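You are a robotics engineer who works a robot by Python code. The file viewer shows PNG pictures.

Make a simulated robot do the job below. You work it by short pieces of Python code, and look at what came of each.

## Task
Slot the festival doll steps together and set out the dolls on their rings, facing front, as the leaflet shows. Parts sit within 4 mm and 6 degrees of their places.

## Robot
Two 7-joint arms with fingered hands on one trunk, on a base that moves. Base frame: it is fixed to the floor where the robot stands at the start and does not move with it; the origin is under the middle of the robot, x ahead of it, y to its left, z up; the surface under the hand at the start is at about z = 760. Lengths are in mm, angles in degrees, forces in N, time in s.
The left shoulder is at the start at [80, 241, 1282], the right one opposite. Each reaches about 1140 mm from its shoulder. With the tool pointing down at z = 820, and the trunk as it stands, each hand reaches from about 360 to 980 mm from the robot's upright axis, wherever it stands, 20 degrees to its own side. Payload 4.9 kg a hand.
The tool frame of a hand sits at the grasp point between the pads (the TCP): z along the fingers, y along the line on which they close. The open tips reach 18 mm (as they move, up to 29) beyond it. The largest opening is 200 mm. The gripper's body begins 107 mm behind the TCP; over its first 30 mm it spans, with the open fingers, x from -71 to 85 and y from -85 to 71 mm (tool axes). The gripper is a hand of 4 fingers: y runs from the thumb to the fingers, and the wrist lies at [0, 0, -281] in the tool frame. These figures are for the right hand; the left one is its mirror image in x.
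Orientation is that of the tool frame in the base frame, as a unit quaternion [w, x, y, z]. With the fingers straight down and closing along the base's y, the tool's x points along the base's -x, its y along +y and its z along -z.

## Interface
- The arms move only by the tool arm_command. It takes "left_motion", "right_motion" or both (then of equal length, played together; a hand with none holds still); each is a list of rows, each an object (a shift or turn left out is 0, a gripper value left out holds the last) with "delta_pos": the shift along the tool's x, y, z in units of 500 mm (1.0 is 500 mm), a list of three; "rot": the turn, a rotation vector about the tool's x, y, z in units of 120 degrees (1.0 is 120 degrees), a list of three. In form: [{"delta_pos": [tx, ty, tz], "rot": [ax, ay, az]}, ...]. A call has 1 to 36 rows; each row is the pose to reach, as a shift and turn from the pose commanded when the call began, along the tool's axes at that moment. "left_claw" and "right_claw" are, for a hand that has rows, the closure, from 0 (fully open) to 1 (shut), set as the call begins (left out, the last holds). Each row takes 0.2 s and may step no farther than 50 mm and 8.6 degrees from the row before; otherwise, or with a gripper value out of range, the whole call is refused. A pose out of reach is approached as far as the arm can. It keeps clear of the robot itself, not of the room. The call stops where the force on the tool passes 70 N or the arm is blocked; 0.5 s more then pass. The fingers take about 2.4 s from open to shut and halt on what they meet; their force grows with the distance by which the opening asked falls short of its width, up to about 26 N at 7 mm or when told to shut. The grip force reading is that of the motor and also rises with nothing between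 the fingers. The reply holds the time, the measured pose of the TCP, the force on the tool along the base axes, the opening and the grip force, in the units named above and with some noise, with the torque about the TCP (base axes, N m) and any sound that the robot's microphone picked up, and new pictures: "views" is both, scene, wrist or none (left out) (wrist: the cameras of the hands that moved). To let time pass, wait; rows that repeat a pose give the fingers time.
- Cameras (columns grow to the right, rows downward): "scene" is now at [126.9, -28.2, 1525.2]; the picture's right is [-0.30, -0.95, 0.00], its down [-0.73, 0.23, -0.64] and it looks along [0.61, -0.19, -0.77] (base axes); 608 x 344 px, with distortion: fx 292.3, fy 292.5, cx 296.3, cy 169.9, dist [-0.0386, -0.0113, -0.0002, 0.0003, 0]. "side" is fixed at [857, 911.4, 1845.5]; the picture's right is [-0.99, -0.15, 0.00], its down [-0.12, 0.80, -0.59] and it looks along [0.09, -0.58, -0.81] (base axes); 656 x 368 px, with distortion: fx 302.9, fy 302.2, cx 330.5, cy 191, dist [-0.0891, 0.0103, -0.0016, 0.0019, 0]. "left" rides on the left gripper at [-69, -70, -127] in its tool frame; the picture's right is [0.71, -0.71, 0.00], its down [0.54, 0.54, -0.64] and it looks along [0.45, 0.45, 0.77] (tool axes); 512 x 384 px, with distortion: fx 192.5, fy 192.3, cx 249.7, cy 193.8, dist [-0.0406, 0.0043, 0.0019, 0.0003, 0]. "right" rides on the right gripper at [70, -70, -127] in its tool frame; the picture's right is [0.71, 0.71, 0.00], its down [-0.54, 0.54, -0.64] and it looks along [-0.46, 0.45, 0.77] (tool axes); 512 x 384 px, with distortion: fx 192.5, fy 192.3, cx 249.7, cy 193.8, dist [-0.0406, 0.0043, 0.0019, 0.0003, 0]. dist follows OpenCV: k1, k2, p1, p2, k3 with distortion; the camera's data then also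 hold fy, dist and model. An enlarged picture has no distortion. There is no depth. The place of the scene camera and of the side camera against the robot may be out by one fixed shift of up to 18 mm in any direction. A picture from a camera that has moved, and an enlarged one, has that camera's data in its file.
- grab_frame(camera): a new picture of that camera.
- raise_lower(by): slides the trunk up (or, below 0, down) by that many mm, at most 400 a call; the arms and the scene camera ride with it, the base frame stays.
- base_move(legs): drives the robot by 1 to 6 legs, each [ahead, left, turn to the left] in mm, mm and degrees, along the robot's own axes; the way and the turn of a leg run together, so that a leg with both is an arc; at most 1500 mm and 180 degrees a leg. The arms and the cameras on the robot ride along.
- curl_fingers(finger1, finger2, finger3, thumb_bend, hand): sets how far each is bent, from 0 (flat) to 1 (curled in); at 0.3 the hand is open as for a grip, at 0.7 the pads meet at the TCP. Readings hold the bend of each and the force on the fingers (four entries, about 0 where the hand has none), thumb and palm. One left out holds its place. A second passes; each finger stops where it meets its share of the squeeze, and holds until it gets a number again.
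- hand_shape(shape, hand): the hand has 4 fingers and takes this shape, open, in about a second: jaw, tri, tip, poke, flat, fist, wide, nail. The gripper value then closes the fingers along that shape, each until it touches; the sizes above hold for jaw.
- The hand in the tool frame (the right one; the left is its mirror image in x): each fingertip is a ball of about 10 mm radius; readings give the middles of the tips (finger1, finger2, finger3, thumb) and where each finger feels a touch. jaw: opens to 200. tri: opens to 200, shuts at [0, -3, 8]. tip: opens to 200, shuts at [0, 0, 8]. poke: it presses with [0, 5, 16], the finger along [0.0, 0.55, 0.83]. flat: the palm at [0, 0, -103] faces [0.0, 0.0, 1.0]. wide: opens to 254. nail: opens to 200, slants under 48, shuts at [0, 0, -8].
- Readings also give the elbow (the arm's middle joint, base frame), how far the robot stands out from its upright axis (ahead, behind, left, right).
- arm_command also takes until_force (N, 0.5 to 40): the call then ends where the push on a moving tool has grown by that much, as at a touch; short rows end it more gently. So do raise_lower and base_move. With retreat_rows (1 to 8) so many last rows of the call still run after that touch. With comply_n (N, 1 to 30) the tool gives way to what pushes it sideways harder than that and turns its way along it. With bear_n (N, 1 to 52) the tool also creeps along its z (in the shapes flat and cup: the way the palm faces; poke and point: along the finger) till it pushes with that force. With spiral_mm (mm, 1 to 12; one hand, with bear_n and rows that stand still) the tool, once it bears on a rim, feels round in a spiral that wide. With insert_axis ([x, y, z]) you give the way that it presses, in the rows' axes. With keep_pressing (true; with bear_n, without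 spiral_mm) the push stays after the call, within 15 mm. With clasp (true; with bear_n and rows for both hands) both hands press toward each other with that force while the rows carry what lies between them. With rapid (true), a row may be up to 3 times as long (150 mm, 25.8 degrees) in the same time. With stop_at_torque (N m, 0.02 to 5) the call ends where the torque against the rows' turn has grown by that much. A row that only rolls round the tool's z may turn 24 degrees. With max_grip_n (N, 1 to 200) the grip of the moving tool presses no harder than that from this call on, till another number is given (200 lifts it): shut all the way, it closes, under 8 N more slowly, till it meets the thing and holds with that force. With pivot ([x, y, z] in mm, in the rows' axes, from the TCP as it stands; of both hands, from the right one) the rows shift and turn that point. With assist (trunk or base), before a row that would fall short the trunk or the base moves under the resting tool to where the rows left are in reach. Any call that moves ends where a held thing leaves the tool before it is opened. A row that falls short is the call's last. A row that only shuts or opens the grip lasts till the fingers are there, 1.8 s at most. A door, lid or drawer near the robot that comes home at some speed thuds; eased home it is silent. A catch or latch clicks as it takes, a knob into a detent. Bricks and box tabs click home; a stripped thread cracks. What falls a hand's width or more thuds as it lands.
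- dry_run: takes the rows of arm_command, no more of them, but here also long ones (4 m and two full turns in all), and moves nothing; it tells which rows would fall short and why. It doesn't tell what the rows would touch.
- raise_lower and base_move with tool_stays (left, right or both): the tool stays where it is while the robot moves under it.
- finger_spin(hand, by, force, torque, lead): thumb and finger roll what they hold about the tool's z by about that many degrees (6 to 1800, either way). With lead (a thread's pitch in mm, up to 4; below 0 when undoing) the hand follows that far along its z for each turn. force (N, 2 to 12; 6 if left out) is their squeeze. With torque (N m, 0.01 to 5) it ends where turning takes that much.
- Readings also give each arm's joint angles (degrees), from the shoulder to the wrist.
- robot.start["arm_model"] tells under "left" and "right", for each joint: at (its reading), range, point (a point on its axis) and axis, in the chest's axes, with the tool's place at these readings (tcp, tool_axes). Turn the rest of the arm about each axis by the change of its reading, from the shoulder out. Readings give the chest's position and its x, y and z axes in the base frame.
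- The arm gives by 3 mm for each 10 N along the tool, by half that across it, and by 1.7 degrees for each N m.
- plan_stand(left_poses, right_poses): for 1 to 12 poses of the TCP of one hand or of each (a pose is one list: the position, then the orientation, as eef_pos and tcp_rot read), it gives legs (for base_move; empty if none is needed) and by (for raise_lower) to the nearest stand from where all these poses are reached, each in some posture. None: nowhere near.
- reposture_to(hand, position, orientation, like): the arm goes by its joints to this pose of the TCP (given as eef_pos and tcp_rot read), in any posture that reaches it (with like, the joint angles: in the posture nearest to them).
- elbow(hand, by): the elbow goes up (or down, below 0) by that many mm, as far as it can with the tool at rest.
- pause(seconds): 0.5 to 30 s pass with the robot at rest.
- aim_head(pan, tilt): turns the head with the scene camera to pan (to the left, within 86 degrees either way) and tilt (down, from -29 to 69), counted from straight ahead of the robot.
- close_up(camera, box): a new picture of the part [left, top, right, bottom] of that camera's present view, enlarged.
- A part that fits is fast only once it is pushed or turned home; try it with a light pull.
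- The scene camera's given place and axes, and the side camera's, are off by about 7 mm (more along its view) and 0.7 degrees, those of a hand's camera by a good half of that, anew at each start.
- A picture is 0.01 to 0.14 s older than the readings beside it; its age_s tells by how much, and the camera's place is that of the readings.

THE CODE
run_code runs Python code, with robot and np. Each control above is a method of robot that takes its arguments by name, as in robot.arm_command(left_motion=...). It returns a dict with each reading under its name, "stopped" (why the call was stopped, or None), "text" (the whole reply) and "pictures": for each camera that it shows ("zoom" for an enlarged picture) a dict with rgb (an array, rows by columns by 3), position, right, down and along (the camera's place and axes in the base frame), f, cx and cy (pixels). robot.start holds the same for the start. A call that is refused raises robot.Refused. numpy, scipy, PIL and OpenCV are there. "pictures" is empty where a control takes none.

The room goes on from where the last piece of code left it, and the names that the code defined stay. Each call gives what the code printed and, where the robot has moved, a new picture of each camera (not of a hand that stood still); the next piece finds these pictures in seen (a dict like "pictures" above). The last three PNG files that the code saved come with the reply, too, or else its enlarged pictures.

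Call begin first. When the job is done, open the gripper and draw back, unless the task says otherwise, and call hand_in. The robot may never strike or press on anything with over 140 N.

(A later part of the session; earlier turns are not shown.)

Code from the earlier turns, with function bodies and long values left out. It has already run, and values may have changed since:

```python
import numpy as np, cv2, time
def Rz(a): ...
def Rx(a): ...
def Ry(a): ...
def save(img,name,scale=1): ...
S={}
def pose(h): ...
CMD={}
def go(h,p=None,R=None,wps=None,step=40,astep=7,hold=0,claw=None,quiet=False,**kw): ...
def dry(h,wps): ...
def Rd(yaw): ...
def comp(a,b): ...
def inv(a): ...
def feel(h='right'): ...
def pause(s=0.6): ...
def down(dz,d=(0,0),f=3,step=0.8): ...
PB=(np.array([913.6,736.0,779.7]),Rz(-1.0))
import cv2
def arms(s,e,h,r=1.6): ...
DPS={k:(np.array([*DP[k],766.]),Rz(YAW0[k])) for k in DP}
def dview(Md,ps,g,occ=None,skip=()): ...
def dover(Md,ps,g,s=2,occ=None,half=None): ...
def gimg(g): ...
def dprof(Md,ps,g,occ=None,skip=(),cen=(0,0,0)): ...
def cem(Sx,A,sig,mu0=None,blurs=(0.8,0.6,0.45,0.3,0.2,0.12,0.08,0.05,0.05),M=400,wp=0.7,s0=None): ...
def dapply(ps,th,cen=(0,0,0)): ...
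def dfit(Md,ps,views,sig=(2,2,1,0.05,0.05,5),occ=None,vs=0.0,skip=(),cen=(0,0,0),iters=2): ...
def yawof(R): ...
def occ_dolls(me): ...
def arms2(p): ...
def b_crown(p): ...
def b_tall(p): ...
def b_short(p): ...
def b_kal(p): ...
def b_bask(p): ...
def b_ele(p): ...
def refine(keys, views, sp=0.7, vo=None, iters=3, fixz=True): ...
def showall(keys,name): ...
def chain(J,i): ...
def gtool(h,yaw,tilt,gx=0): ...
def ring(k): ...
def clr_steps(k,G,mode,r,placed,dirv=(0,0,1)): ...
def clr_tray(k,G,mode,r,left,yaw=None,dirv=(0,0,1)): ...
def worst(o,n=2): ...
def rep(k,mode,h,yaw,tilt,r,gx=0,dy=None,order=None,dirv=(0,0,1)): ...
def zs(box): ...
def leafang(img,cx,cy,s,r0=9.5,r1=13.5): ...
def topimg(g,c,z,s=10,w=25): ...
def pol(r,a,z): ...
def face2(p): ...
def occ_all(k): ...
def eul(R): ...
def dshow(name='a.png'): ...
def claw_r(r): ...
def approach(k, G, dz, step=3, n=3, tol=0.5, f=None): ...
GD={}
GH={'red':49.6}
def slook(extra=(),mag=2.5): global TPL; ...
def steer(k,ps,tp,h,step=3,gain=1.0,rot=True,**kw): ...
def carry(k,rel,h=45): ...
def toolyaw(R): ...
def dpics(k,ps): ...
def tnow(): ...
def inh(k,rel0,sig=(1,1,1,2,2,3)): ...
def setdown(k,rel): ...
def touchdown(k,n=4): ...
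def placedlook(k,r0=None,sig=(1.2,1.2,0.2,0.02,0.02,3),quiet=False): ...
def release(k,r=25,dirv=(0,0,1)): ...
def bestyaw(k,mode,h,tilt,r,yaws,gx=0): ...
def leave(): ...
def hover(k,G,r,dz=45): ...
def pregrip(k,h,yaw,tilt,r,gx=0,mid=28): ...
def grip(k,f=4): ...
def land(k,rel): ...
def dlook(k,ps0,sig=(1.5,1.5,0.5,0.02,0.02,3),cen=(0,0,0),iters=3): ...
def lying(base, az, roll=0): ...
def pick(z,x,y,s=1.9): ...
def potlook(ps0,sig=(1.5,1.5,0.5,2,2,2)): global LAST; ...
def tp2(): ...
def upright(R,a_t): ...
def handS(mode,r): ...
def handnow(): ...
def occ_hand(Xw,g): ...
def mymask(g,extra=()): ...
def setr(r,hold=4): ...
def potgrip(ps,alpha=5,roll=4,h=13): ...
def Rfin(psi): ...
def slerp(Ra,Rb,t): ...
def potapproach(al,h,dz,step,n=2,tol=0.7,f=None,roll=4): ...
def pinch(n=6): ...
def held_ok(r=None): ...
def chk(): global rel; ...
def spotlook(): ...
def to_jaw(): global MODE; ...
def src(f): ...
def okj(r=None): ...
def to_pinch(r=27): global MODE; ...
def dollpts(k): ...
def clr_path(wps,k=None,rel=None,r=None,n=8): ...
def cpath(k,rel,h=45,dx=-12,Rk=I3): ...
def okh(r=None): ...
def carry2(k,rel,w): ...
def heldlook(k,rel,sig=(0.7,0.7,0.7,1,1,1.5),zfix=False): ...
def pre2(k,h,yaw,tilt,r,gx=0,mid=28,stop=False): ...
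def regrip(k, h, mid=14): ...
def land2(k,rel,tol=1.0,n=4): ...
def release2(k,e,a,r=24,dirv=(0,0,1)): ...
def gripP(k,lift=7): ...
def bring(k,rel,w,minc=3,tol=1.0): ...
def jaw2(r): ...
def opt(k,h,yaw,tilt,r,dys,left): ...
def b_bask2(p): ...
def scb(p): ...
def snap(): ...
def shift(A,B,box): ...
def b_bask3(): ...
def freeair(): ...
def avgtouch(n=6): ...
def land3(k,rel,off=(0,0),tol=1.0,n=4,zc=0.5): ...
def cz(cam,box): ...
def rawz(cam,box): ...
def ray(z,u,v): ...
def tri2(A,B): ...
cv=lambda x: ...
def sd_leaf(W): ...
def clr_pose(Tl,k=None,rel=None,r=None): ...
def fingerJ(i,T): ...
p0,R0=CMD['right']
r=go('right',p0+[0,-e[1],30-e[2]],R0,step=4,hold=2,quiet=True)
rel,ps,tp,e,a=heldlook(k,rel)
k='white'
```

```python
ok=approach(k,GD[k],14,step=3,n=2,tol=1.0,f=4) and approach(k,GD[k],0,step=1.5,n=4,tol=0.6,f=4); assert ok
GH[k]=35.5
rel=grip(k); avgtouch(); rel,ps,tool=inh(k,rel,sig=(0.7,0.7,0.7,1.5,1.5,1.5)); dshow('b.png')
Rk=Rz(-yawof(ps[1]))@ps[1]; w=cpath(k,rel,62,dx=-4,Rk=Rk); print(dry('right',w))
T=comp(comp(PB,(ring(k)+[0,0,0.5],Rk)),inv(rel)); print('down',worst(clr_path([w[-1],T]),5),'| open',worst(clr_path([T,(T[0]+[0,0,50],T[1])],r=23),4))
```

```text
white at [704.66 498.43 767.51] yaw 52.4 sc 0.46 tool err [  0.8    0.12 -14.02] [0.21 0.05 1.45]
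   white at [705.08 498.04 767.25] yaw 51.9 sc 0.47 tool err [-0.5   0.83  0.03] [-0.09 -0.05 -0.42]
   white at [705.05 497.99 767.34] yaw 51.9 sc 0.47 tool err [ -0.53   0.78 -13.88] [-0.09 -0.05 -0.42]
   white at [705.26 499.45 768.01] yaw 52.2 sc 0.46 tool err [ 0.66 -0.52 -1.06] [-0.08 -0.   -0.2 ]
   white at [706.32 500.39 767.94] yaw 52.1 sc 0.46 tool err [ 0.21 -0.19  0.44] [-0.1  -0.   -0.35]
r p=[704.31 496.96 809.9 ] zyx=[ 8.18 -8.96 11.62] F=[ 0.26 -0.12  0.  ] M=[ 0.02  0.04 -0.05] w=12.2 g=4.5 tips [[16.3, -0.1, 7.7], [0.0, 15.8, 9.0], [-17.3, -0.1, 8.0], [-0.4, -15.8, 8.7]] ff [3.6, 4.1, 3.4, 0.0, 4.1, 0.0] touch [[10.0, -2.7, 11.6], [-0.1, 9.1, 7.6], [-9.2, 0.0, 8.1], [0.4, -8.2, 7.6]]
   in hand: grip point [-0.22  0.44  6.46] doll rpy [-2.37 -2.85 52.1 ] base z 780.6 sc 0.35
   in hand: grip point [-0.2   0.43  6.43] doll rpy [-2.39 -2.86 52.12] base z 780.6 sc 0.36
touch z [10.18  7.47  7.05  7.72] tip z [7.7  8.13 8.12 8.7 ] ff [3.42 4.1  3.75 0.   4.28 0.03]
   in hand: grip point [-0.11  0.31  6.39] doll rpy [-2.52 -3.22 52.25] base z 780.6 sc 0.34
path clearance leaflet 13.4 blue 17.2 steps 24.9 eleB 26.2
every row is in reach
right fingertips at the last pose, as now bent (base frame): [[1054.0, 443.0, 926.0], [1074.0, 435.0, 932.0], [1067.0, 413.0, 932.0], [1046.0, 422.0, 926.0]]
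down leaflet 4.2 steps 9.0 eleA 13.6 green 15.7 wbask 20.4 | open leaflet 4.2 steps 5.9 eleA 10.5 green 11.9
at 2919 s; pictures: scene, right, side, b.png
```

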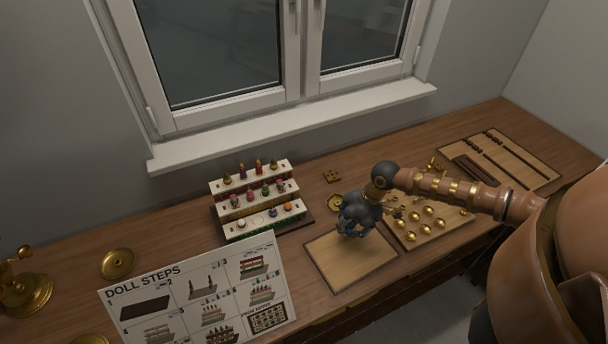

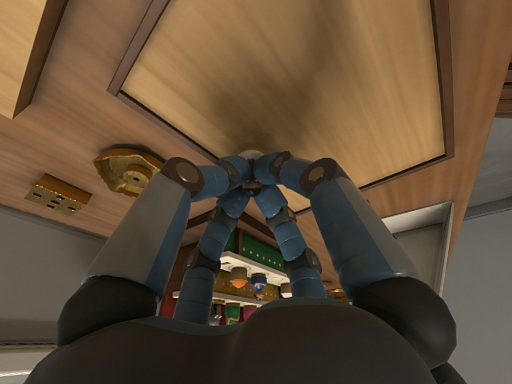

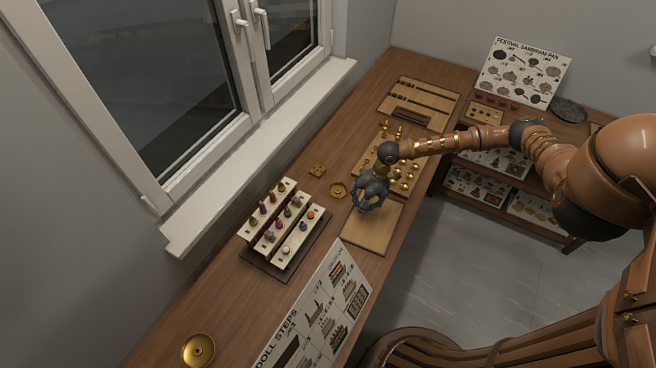

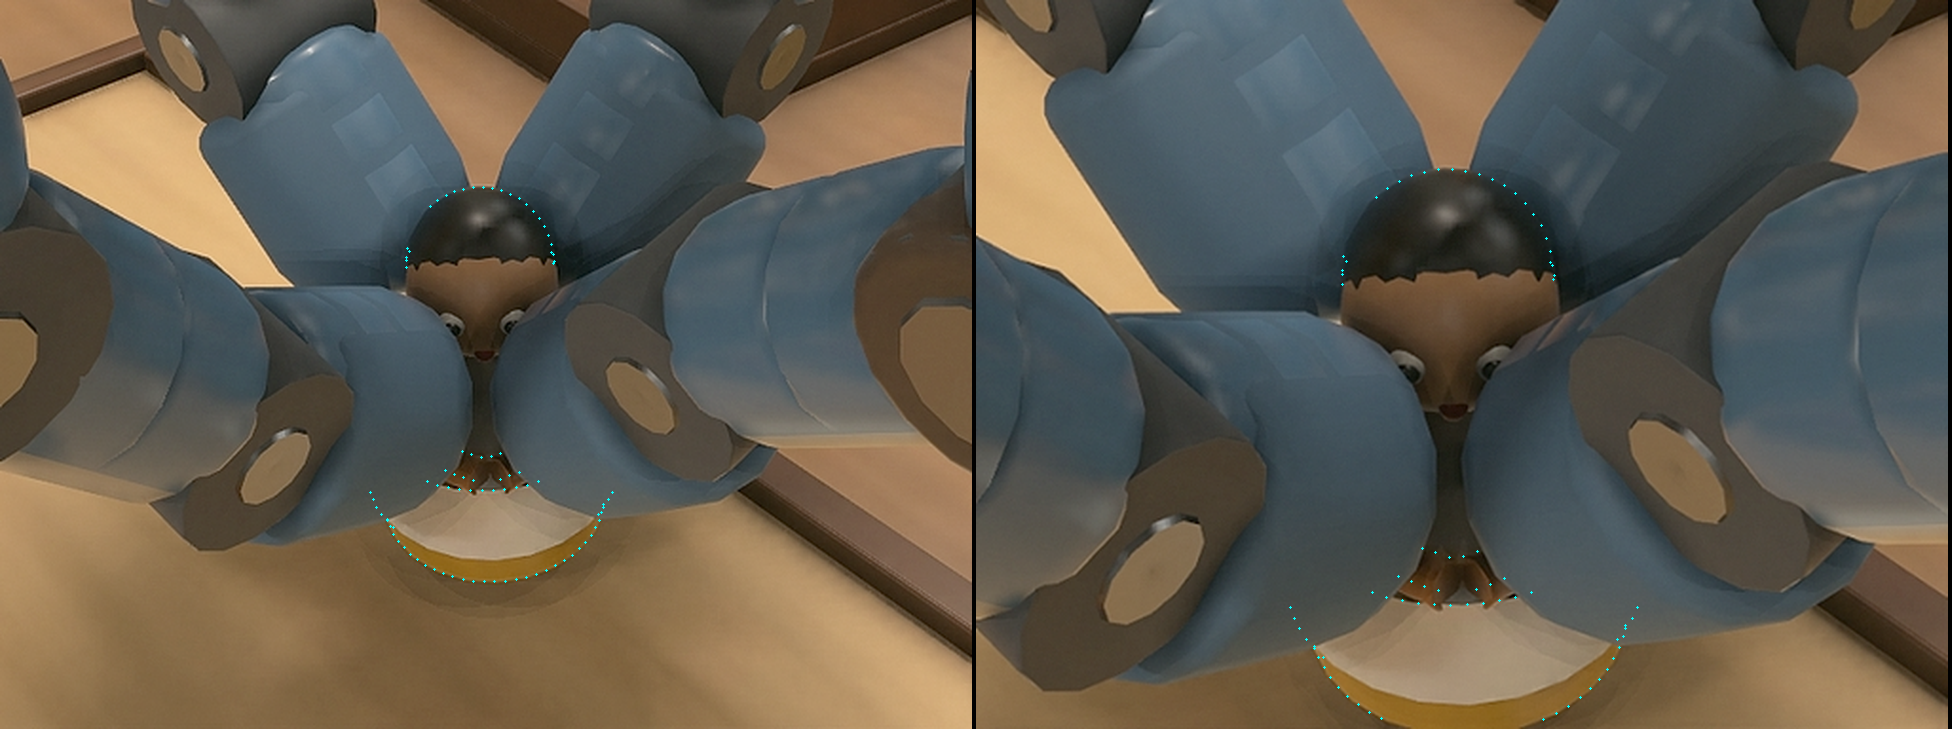

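```python
for ro,pi_ in ((-2.5,-3.2),(0,-3.2),(0,-2),(0,-1),(0,0),(1,-1.5),(-1,-1)):
    Rk=Ry(pi_)@Rx(ro); T=comp(comp(PB,(ring(k)+[0,0,0.5],Rk)),inv(rel)); Tu=(T[0]+[0,0,62],T[1])
    print(ro,pi_,'housing',T[0]+T[1]@np.array([76,-80,-139]),'| closed',worst(clr_path([Tu,T]),4),'| open',worst(clr_path([T,Tu],r=23.5),4))
```

```text
-2.5 -3.2 housing [706.26 765.81 981.78] | closed leaflet 4.3 steps 9.0 eleA 13.6 green 15.6 | open leaflet 4.3 steps 5.6 eleA 10.4 green 11.6
0 -3.2 housing [706.15 758.99 981.54] | closed leaflet 4.6 steps 8.8 green 14.1 eleA 16.4 | open leaflet 4.6 steps 5.4 green 10.3 eleA 13.1
0 -2 housing [709.29 758.94 984.55] | closed steps 7.7 leaflet 8.0 green 12.2 eleA 14.7 | open steps 4.3 leaflet 8.0 green 8.3 eleA 11.4
0 -1 housing [711.95 758.89 987.01] | closed steps 6.7 green 10.7 leaflet 11.0 eleA 13.3 | open steps 3.4 green 6.7 eleA 10.0 leaflet 11.0
0 0 housing [714.66 758.84 989.43] | closed steps 5.8 green 9.2 eleA 11.9 leaflet 14.0 | open steps 2.5 green 5.1 eleA 8.6 leaflet 14.0
1 -1.5 housing [710.57 756.19 985.61] | closed steps 7.1 leaflet 10.0 green 11.0 eleA 15.2 | open steps 3.7 green 7.2 leaflet 10.0 eleA 11.9
-1 -1 housing [712.   761.62 987.14] | closed steps 6.9 leaflet 10.8 green 11.2 eleA 12.1 | open steps 3.5 green 7.1 eleA 8.8 leaflet 10.8
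at 2919 s; pictures: none, as the robot has not moved
```

```python
Rk=Ry(-1.8)@Rx(-0.5); w=cpath(k,rel,62,dx=-1,Rk=Rk); print(dry('right',w))
carry2(k,rel,w)
rel,ps,tp,e,a=heldlook(k,rel); feel(); dshow()
z=rawz('side',[290,205,370,265]); save(cv2.resize(z['rgb'],None,fx=1.5,fy=1.5,interpolation=cv2.INTER_CUBIC),'b.png')
```

```text
path clearance blue 17.3 leaflet 20.8 steps 23.3 eleB 23.4
every row is in reach
right fingertips at the last pose, as now bent (base frame): [[1054.0, 442.0, 927.0], [1075.0, 434.0, 932.0], [1067.0, 412.0, 931.0], [1046.0, 421.0, 926.0]]
elbow [522.4, 180.9, 1218.6] joints [66.0, 62.5, -94.6, 102.8, 55.3, -80.2, -6.1]
r p=[849.37 763.55 936.3 ] zyx=[-45.71 -13.23   1.7 ] F=[-0.31 -0.32  0.2 ] M=[0.   0.   0.02] w=12.8 g=3.8
elbow [636.1, 230.6, 1198.8] joints [48.1, 59.6, -93.0, 104.0, 49.6, -85.5, 11.5]
   in hand: grip point [-0.07  0.53  6.02] doll rpy [-0.35 -1.83 -1.03] base z 895.9 sc 0.32
   vs ring [-0.73 -0.55 62.61] rpy [-0.44 -1.74 -0.08] | steps [914.63 737.01 780.36] inl 0.81 n 1325
r p=[849.37 763.55 936.3 ] zyx=[-45.71 -13.23   1.7 ] F=[-0.31 -0.32  0.2 ] M=[0.   0.   0.02] w=12.8 g=3.8 tips [[16.3, -0.1, 7.7], [0.4, 17.8, 7.4], [-15.2, -0.3, 9.1], [-0.4, -15.8, 8.7]] ff [2.9, 4.1, 3.6, 0.0, 4.4, 0.0] touch [[9.4, -0.6, 9.5], [-0.3, 8.8, 6.8], [-8.9, -0.1, 6.3], [-0.1, -8.2, 6.4]]
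at 2934 s; pictures: scene, right, side, a.png, b.png
```

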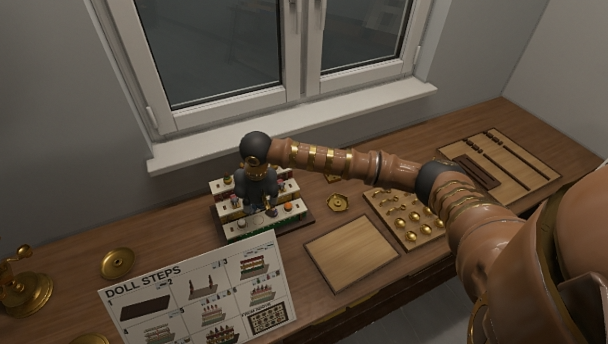

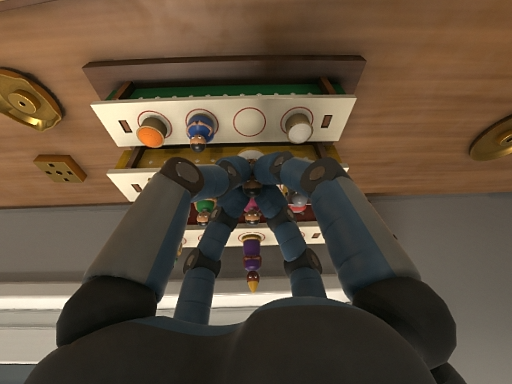

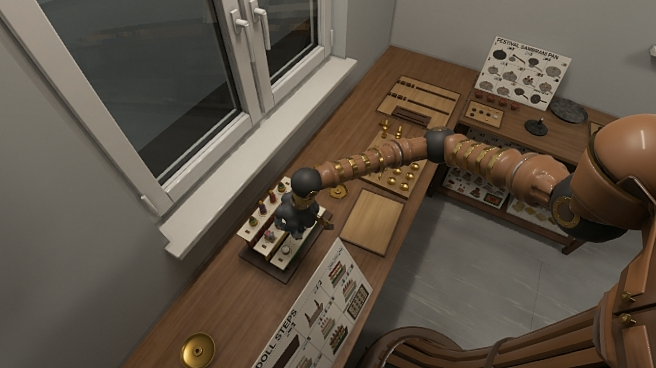

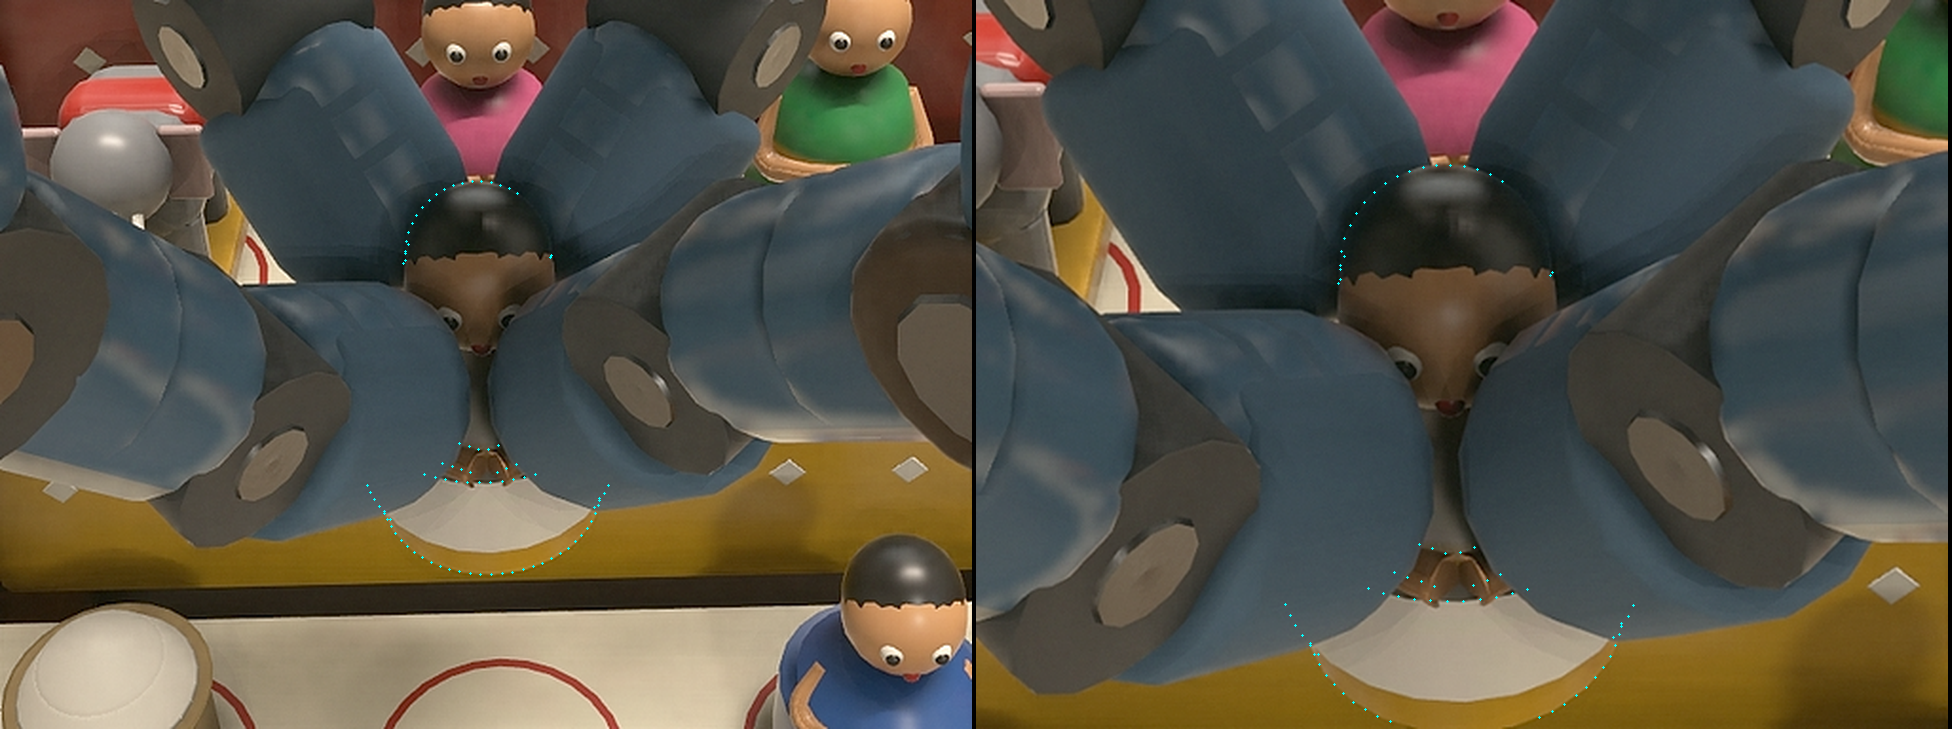

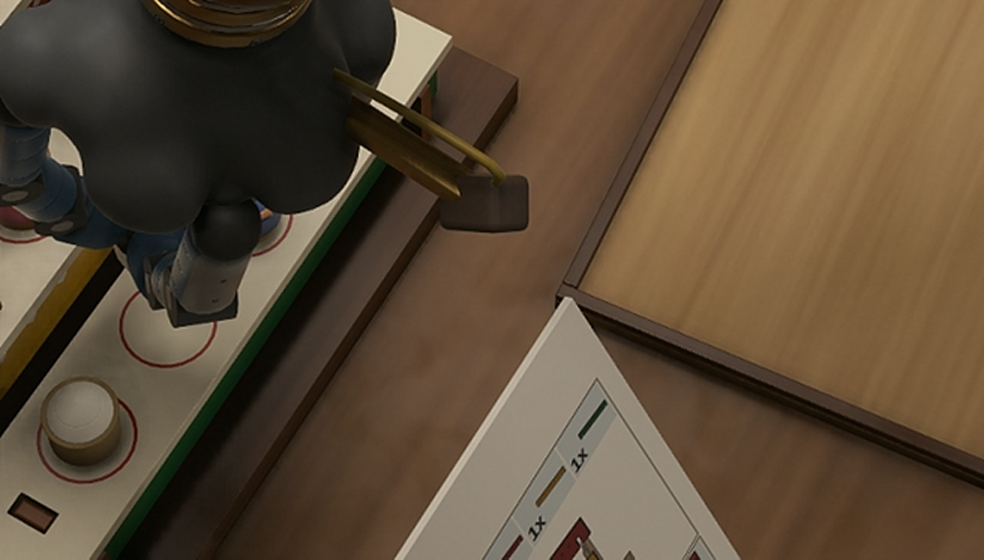

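```python
r=down(e[2]-35,d=-e[:2],f=3,step=3); okj(r); rel,ps,tp,e,a=heldlook(k,rel)
r=down(e[2]-14,d=-e[:2],f=3,step=2); okj(r); rel,ps,tp,e,a=heldlook(k,rel); pause(1); print(S['right_mean force'])
z=rawz('side',[290,205,370,265]); z2=rawz('scene',[235,190,315,245]); save(np.hstack([cv2.resize(q['rgb'],(900,520),interpolation=cv2.INTER_CUBIC) for q in (z,z2)]),'b.png')
```

```text
r p=[848.73 766.19 908.4 ] zyx=[-45.71 -13.23   1.7 ] F=[1.61 0.27 0.8 ] M=[ 0.03  0.06 -0.01] w=12.9 g=4.0
   in hand: grip point [-0.05  0.63  5.93] doll rpy [-0.44 -2.15 -0.91] base z 866.2 sc 0.34
   vs ring [-0.08  0.38 34.34] rpy [-0.48 -2.16  0.06] | steps [913.95 735.28 778.84] inl 0.80 n 1139
r p=[850.54 762.7  889.2 ] zyx=[-45.71 -13.23   1.7 ] F=[-1.21  0.41 -0.5 ] M=[ 0.01 -0.03  0.  ] w=12.9 g=4.5
   in hand: grip point [-0.01  0.57  5.76] doll rpy [-0.36 -2.16 -0.8 ] base z 847.6 sc 0.37
   vs ring [-0.18 -0.98 14.7 ] rpy [-0.47 -2.15  0.09] | steps [914.54 736.51 779.88] inl 0.80 n 1100
[0.16, 0.22, 0.0]
at 2942 s; pictures: scene, right, side, b.png
```

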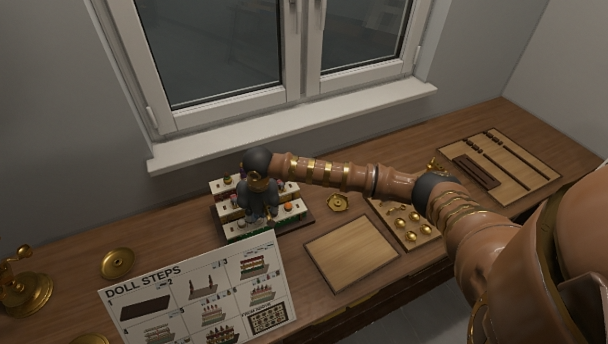

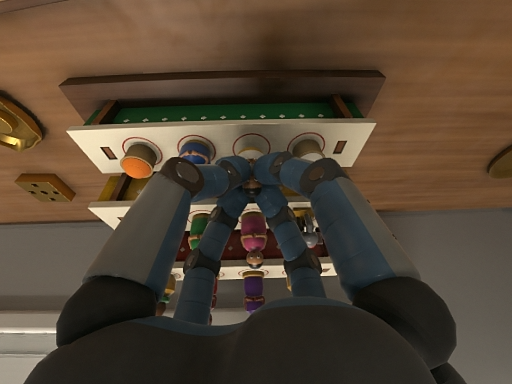

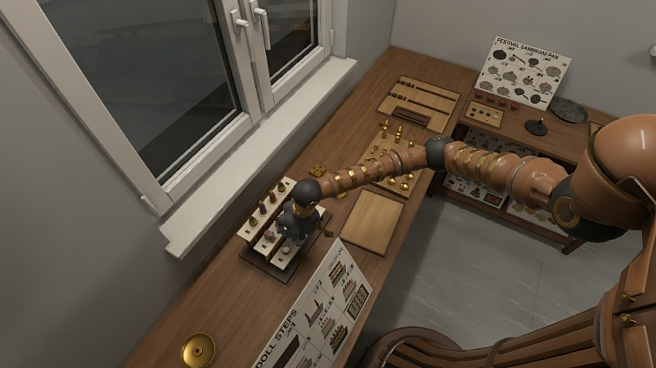

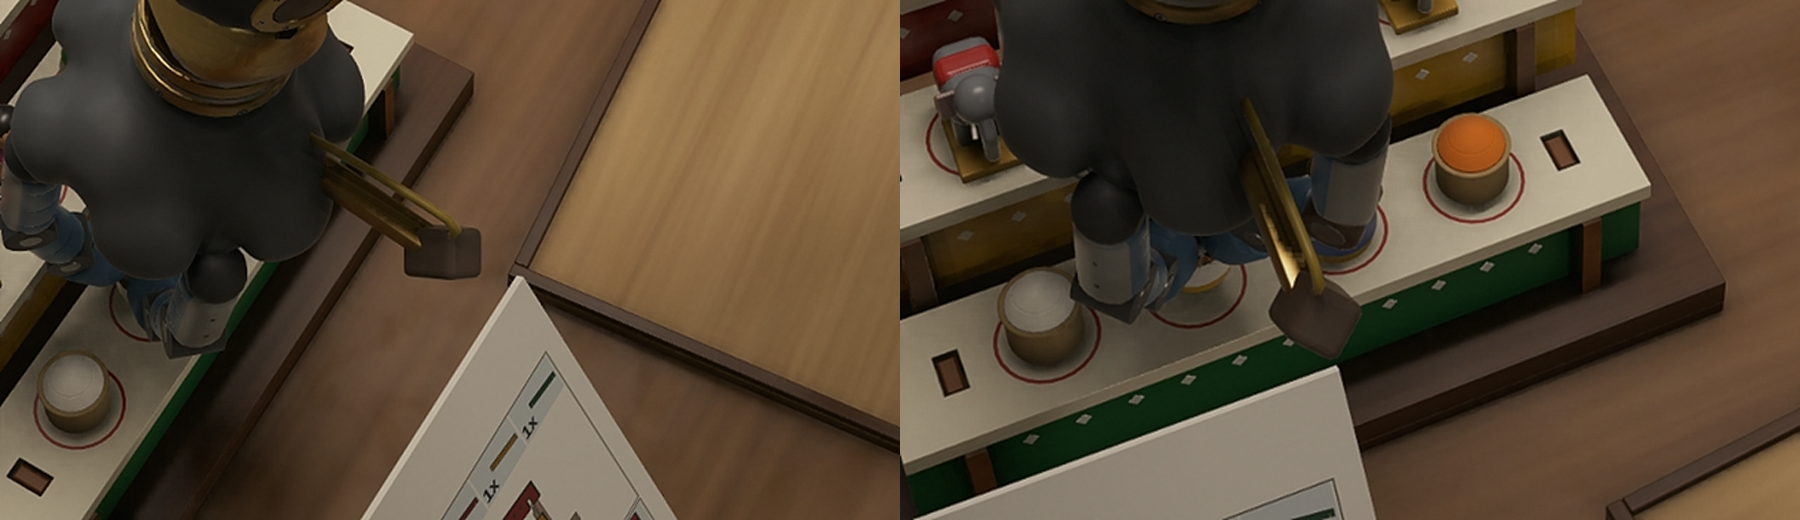

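```python
rel,e,a=land3(k,rel,off=(0.4,-0.1),tol=1.1)
```

```text
in hand: grip point [0.15 0.32 5.8 ] doll rpy [-1.06 -2.02 -0.82] base z 847.5 sc 0.33
   vs ring [-0.51 -1.5  14.62] rpy [-1.17 -1.99  0.08] | steps [914.63 736.55 779.88] inl 0.80 n 1125
   in hand: grip point [0.19 0.34 5.66] doll rpy [-0.69 -2.03 -0.87] base z 838.5 sc 0.35
   vs ring [0.3  0.02 4.29] rpy [-0.88 -1.95  0.09] | steps [915.18 734.96 781.18] inl 0.80 n 1057
r p=[850.81 764.29 874.4 ] zyx=[-45.71 -13.23   1.7 ] F=[ 0.51 -0.24 -0.2 ] M=[ 0.02 -0.    0.  ] w=12.7 g=4.0
   in hand: grip point [0.07 0.3  5.71] doll rpy [-0.38 -2.37 -0.83] base z 833.7 sc 0.34
   vs ring [ 0.77 -0.1   0.7 ] rpy [-0.52 -2.39  0.14] | steps [914.42 736.51 779.89] inl 0.79 n 1084
   F 0.15
STOPPED: stopped in row 4 (right hand): the force on the tool changed by as much as was asked; the commanded pose now lies on the row's line, as far along as the tool got
r p=[850.46 764.37 874.3 ] zyx=[-45.71 -13.23   1.7 ] F=[0.15 0.48 1.  ] M=[ 0.01  0.01 -0.04] w=13.6 g=4.7
   in hand: grip point [-0.24  0.28  5.42] doll rpy [-1.14 -2.76 -0.84] base z 834.6 sc 0.33
   vs ring [1.16 0.05 0.61] rpy [-1.21 -2.66  0.09] | steps [914.5  735.81 781.1 ] inl 0.79 n 1067
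   F 1.4
  base [1.16 0.05 0.61] head [-0.49  0.8 ] mix [0.58 0.32]
r p=[850.46 764.37 874.2 ] zyx=[-45.71 -13.23   1.7 ] F=[-0.05 -0.44  1.3 ] M=[ 0.02 -0.02  0.05] w=13.6 g=3.8 tips [[16.3, -0.1, 7.7], [-0.2, 15.5, 7.2], [-17.0, -0.8, 8.8], [-0.4, -15.8, 8.7]] ff [3.3, 4.4, 3.7, 0.1, 3.9, 0.0] touch [[10.5, -0.8, 10.1], [-0.2, 9.0, 7.1], [-8.7, -0.3, 7.0], [0.3, -8.9, 7.1]]
at 2951 s; pictures: scene, right, side, a.png
```

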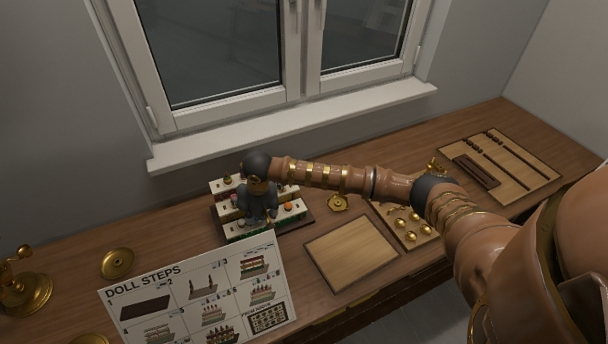

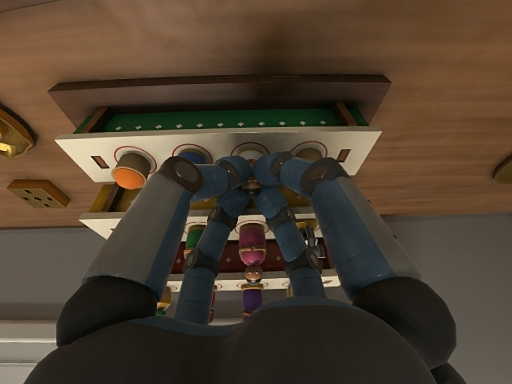

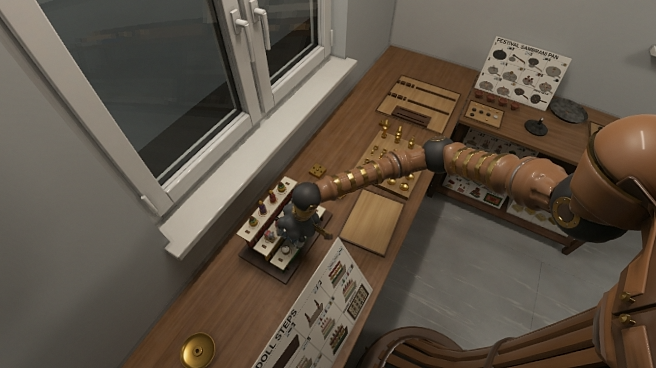

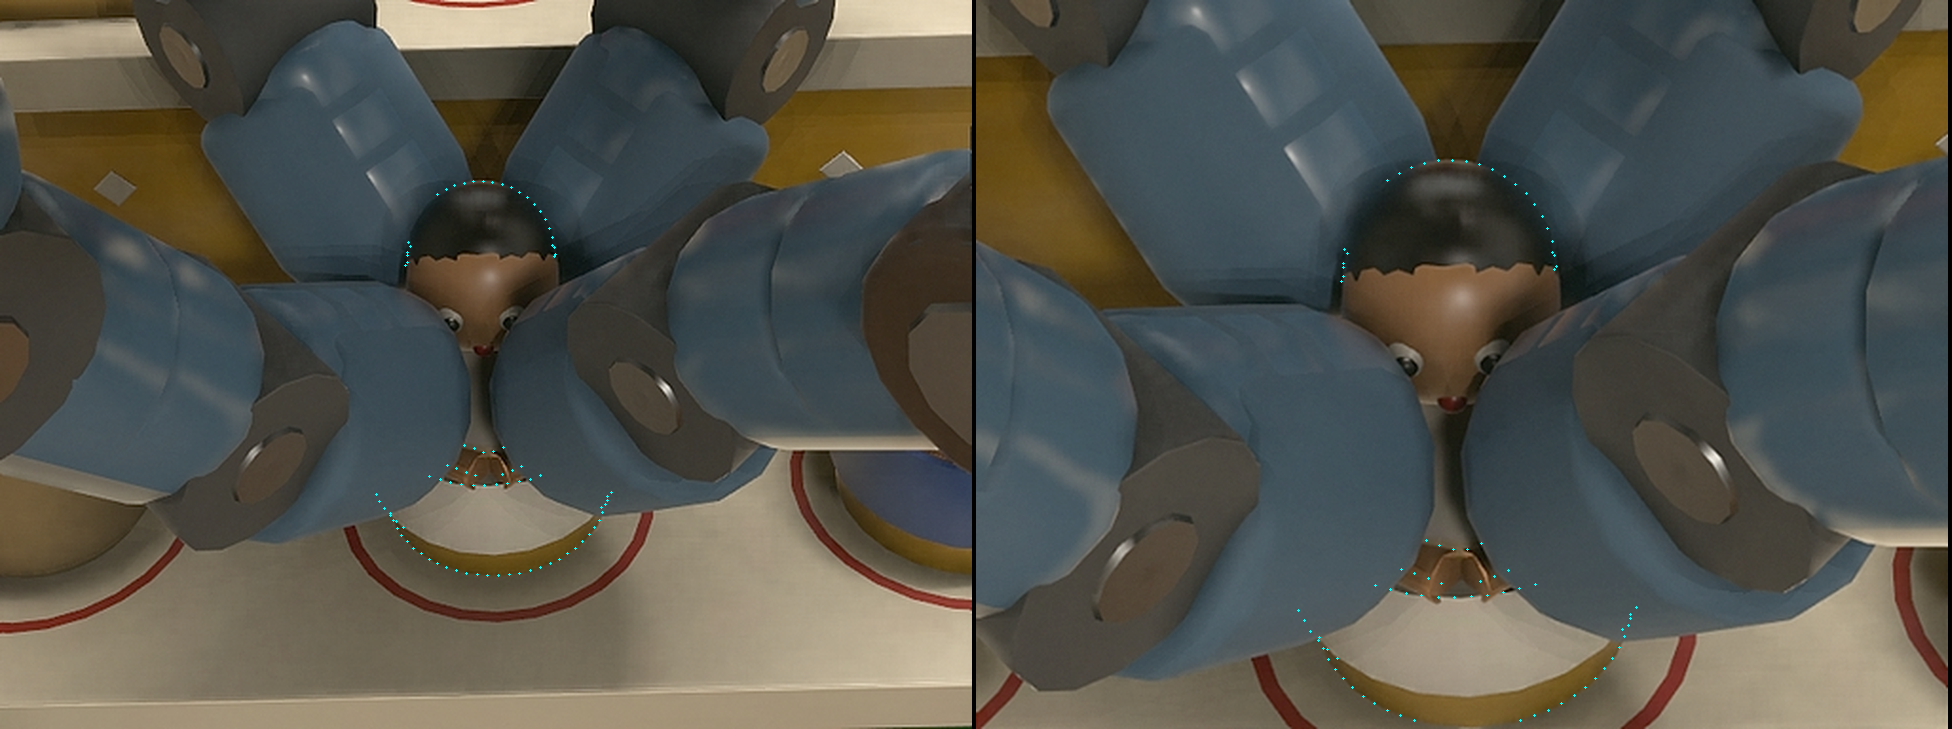

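```python
release2(k,np.r_[e[:2],0],a,23)
```

```text
r p=[850.22 765.03 873.6 ] zyx=[-45.71 -13.23   1.7 ] F=[-0.94 -0.34 -0.3 ] M=[-0.    0.03  0.03] w=19.7 g=0.0 tips [[24.4, 0.4, 9.3], [-0.3, 24.2, 7.9], [-24.0, 0.5, 7.8], [-0.2, -24.4, 7.9]] ff [0.0, 0.0, 0.0, 0.0, 0.0, 0.0] touch None
r p=[850.22 765.03 873.6 ] zyx=[-45.71 -13.23   1.7 ] F=[-0.36 -0.77 -0.2 ] M=[-0.01 -0.03 -0.04] w=25.4 g=0.0 tips [[21.7, 0.1, 7.6], [-0.1, 21.7, 7.4], [-23.5, 0.2, 8.5], [0.1, -22.7, 8.4]] ff [0.0, 0.0, 0.0, 0.0, 0.0, 0.1] touch None
PLACED white off ring [-0.49  0.66] (dz -0.1) yaw -0.2 sc 0.41 inl 0.79
PLACED white off ring [-0.29  0.58] (dz 0.0) yaw -0.1 sc 0.46 inl 0.80
at 2960 s; pictures: scene, right, side, a.png
```

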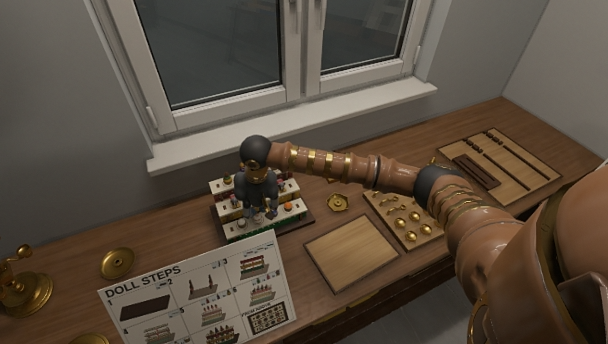

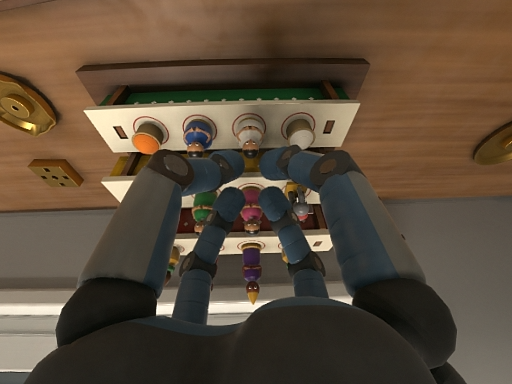

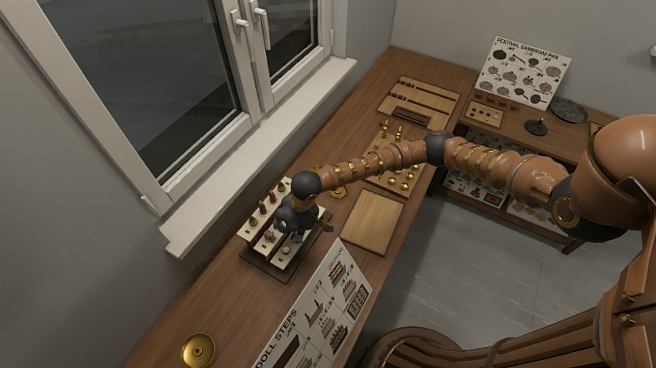

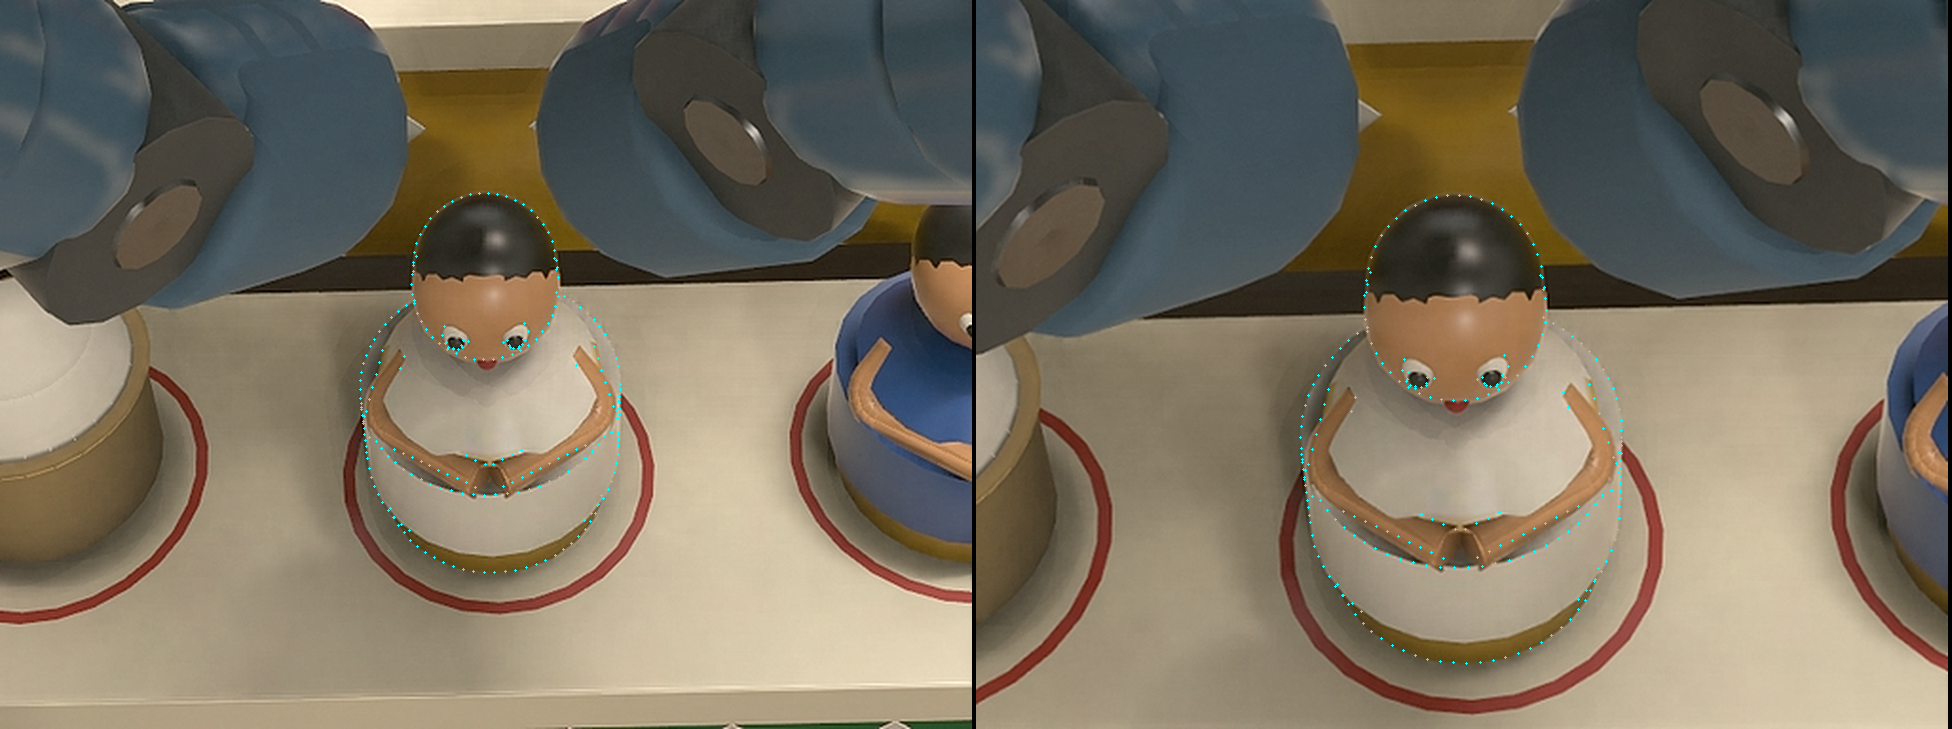

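```python
p,R=CMD['right']; Rv=Rz(-1)@Ry(-4)@Rd(-45)
w=[(p,R),(p+[0,0,70],R),(np.array([890,736,1050.]),Rv)]; print(worst(clr_path(w),3))
go('right',wps=w[1:],step=10,hold=2,quiet=True)
print(worst(clr_pose(pose('right'),r=100),3))
go('right',claw=claw_r(100),hold=16,max_grip_n=15,quiet=True); feel()
RES={}
for q in ['kalB','purple','red','kalA','eleA','pink','green','eleB','wbask','white','blue','obask']:
    RES[q]=placedlook(q)
z=rawz('right',[140,90,370,262]); save(cv2.resize(z['rgb'][::-1,::-1].copy(),None,fx=2.6,fy=2.6,interpolation=cv2.INTER_CUBIC),'a.png')
```

```text
leaflet 17.5 pink 25.0 white 29.0
purple 59.2 red 59.8 kalB 63.4
r p=[ 889.6   737.54 1050.6 ] zyx=[-45.82  -4.14   0.11] F=[-0.74  0.58  0.5 ] M=[ 0.02 -0.02  0.01] w=179.0 g=0.1 tips [[100.1, 0.5, 7.4], [-0.1, 98.9, 7.8], [-98.4, 0.3, 8.0], [0.6, -100.0, 7.5]] ff [0.0, 0.0, 0.1, 0.0, 0.1, 0.1] touch None
PLACED kalB off ring [-0.38  0.05] (dz -0.0) yaw -0.0 sc 0.50 inl 0.85
PLACED purple off ring [1.24 0.03] (dz -0.1) yaw 0.4 sc 0.56 inl 0.86
PLACED red off ring [-0.51 -0.45] (dz -0.1) yaw -2.2 sc 0.46 inl 0.86
PLACED kalA off ring [-0.77  0.32] (dz -0.0) yaw -0.3 sc 0.53 inl 0.85
PLACED eleA off ring [ 0.04 -0.99] (dz -0.0) yaw -0.2 sc 0.44 inl 0.86
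PLACED pink off ring [-0.02 -0.14] (dz 0.1) yaw 1.6 sc 0.46 inl 0.86
PLACED green off ring [0.26 0.68] (dz 0.1) yaw 0.5 sc 0.51 inl 0.86
PLACED eleB off ring [-0.15 -0.5 ] (dz -0.0) yaw -0.2 sc 0.47 inl 0.86
PLACED wbask off ring [0.92 0.09] (dz 0.1) yaw -0.0 sc 0.57 inl 0.86
PLACED white off ring [-0.    0.56] (dz -0.1) yaw 0.1 sc 0.49 inl 0.86
PLACED blue off ring [ 0.14 -0.09] (dz 0.0) yaw -1.0 sc 0.61 inl 0.86
PLACED obask off ring [1.23 0.16] (dz 0.1) yaw -0.3 sc 0.62 inl 0.86
at 2970 s; pictures: scene, right, side, a.png
```

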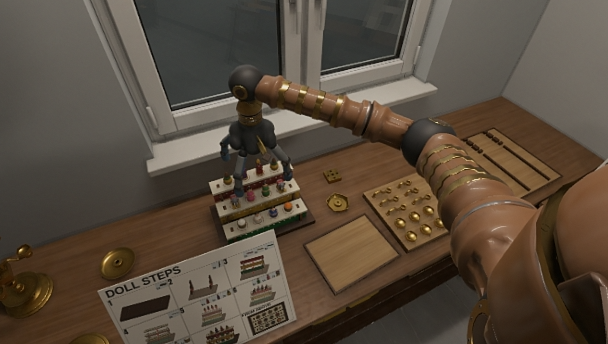

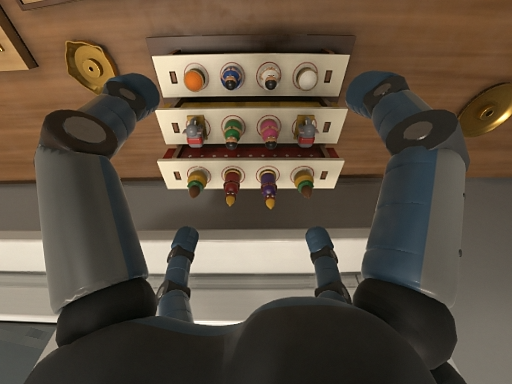

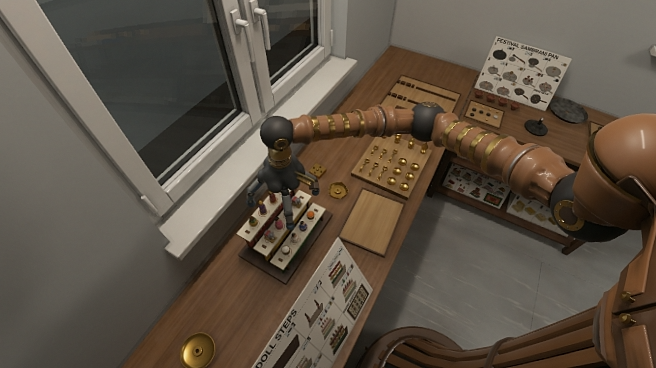

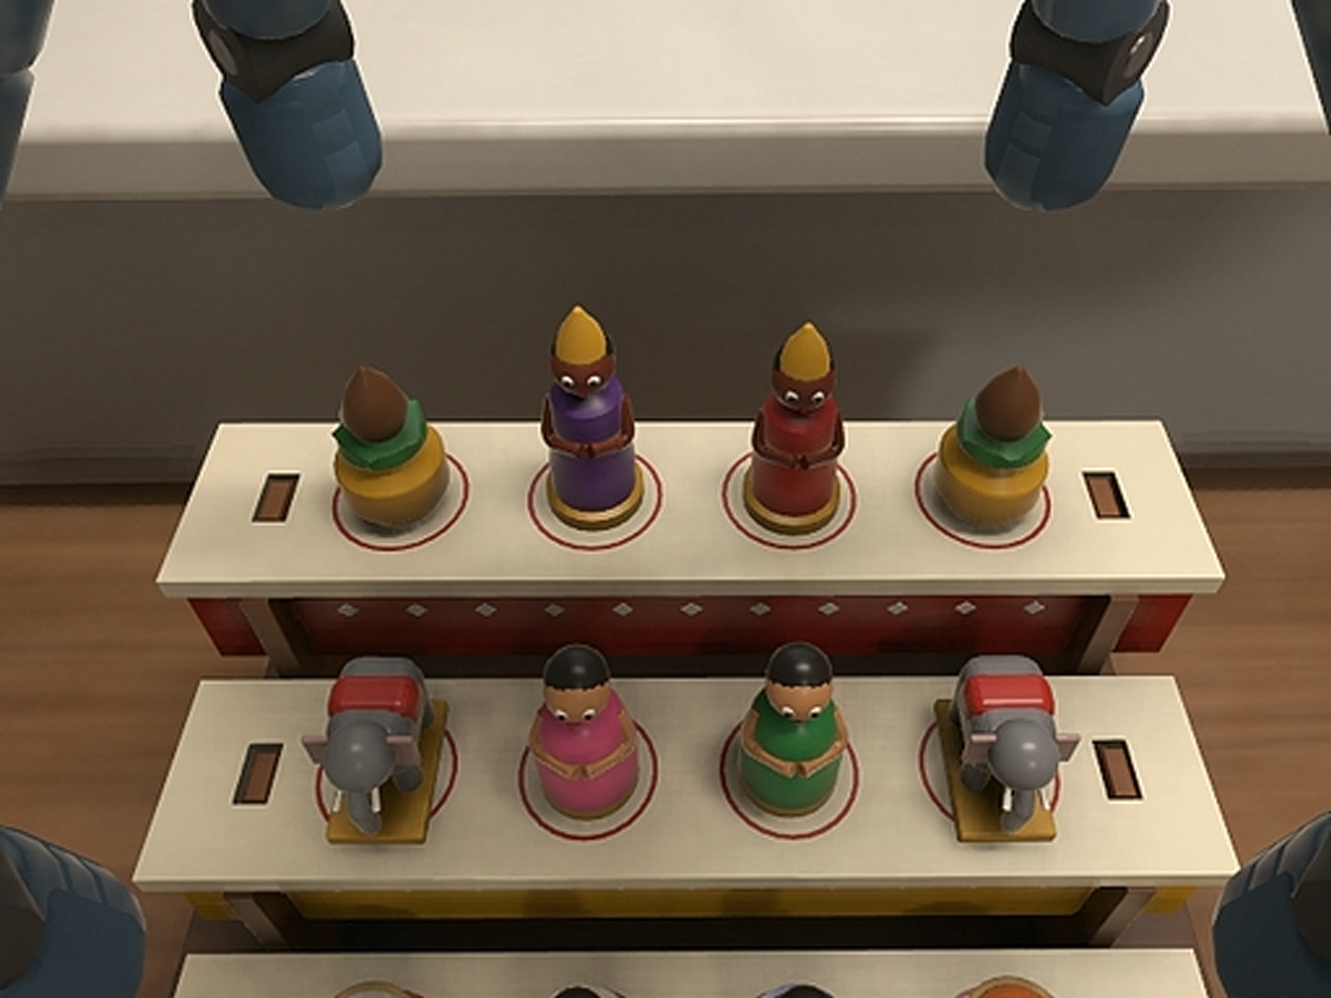

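```python
p,R=CMD['right']; w=[(p,R),(p+[0,0,40],R),(np.array([850,520,1100.]),R),(np.array([680,380,1100.]),R)]; print(worst(clr_path(w),3)); print(dry('right',w[1:]))
go('right',wps=w[1:],step=18,hold=2,quiet=True); go('right',claw=0.0,hold=6,quiet=True); pause(3); feel()
z1=rawz('scene',[195,150,325,250]); z2=rawz('scene',[170,262,305,344]); z3=rawz('scene',[240,295,300,342])
save(cv2.resize(z1['rgb'],None,fx=2.2,fy=2.2,interpolation=cv2.INTER_CUBIC),'a.png')
save(np.vstack([cv2.resize(q['rgb'],(1300,736),interpolation=cv2.INTER_CUBIC) for q in (z2,z3)]),'b.png')
```

```text
purple 57.0 red 59.8 kalB 62.9
every row is in reach
right fingertips at the last pose, as now bent (base frame): [[728.0, 217.0, 1087.0], [859.0, 166.0, 1097.0], [809.0, 35.0, 1097.0], [678.0, 85.0, 1087.0]]
r p=[ 678.75  380.92 1101.6 ] zyx=[-45.82  -4.03   0.13] F=[-0.19 -0.07 -0.3 ] M=[-0.03 -0.01 -0.02] w=199.3 g=0.1 tips [[110.7, -0.2, 7.8], [-0.5, 109.2, 8.1], [-109.3, 0.2, 7.6], [-0.5, -110.3, 7.6]] ff [0.1, 0.1, 0.0, 0.0, 0.0, 0.1] touch None
at 2983 s; pictures: scene, right, side, a.png, b.png
```

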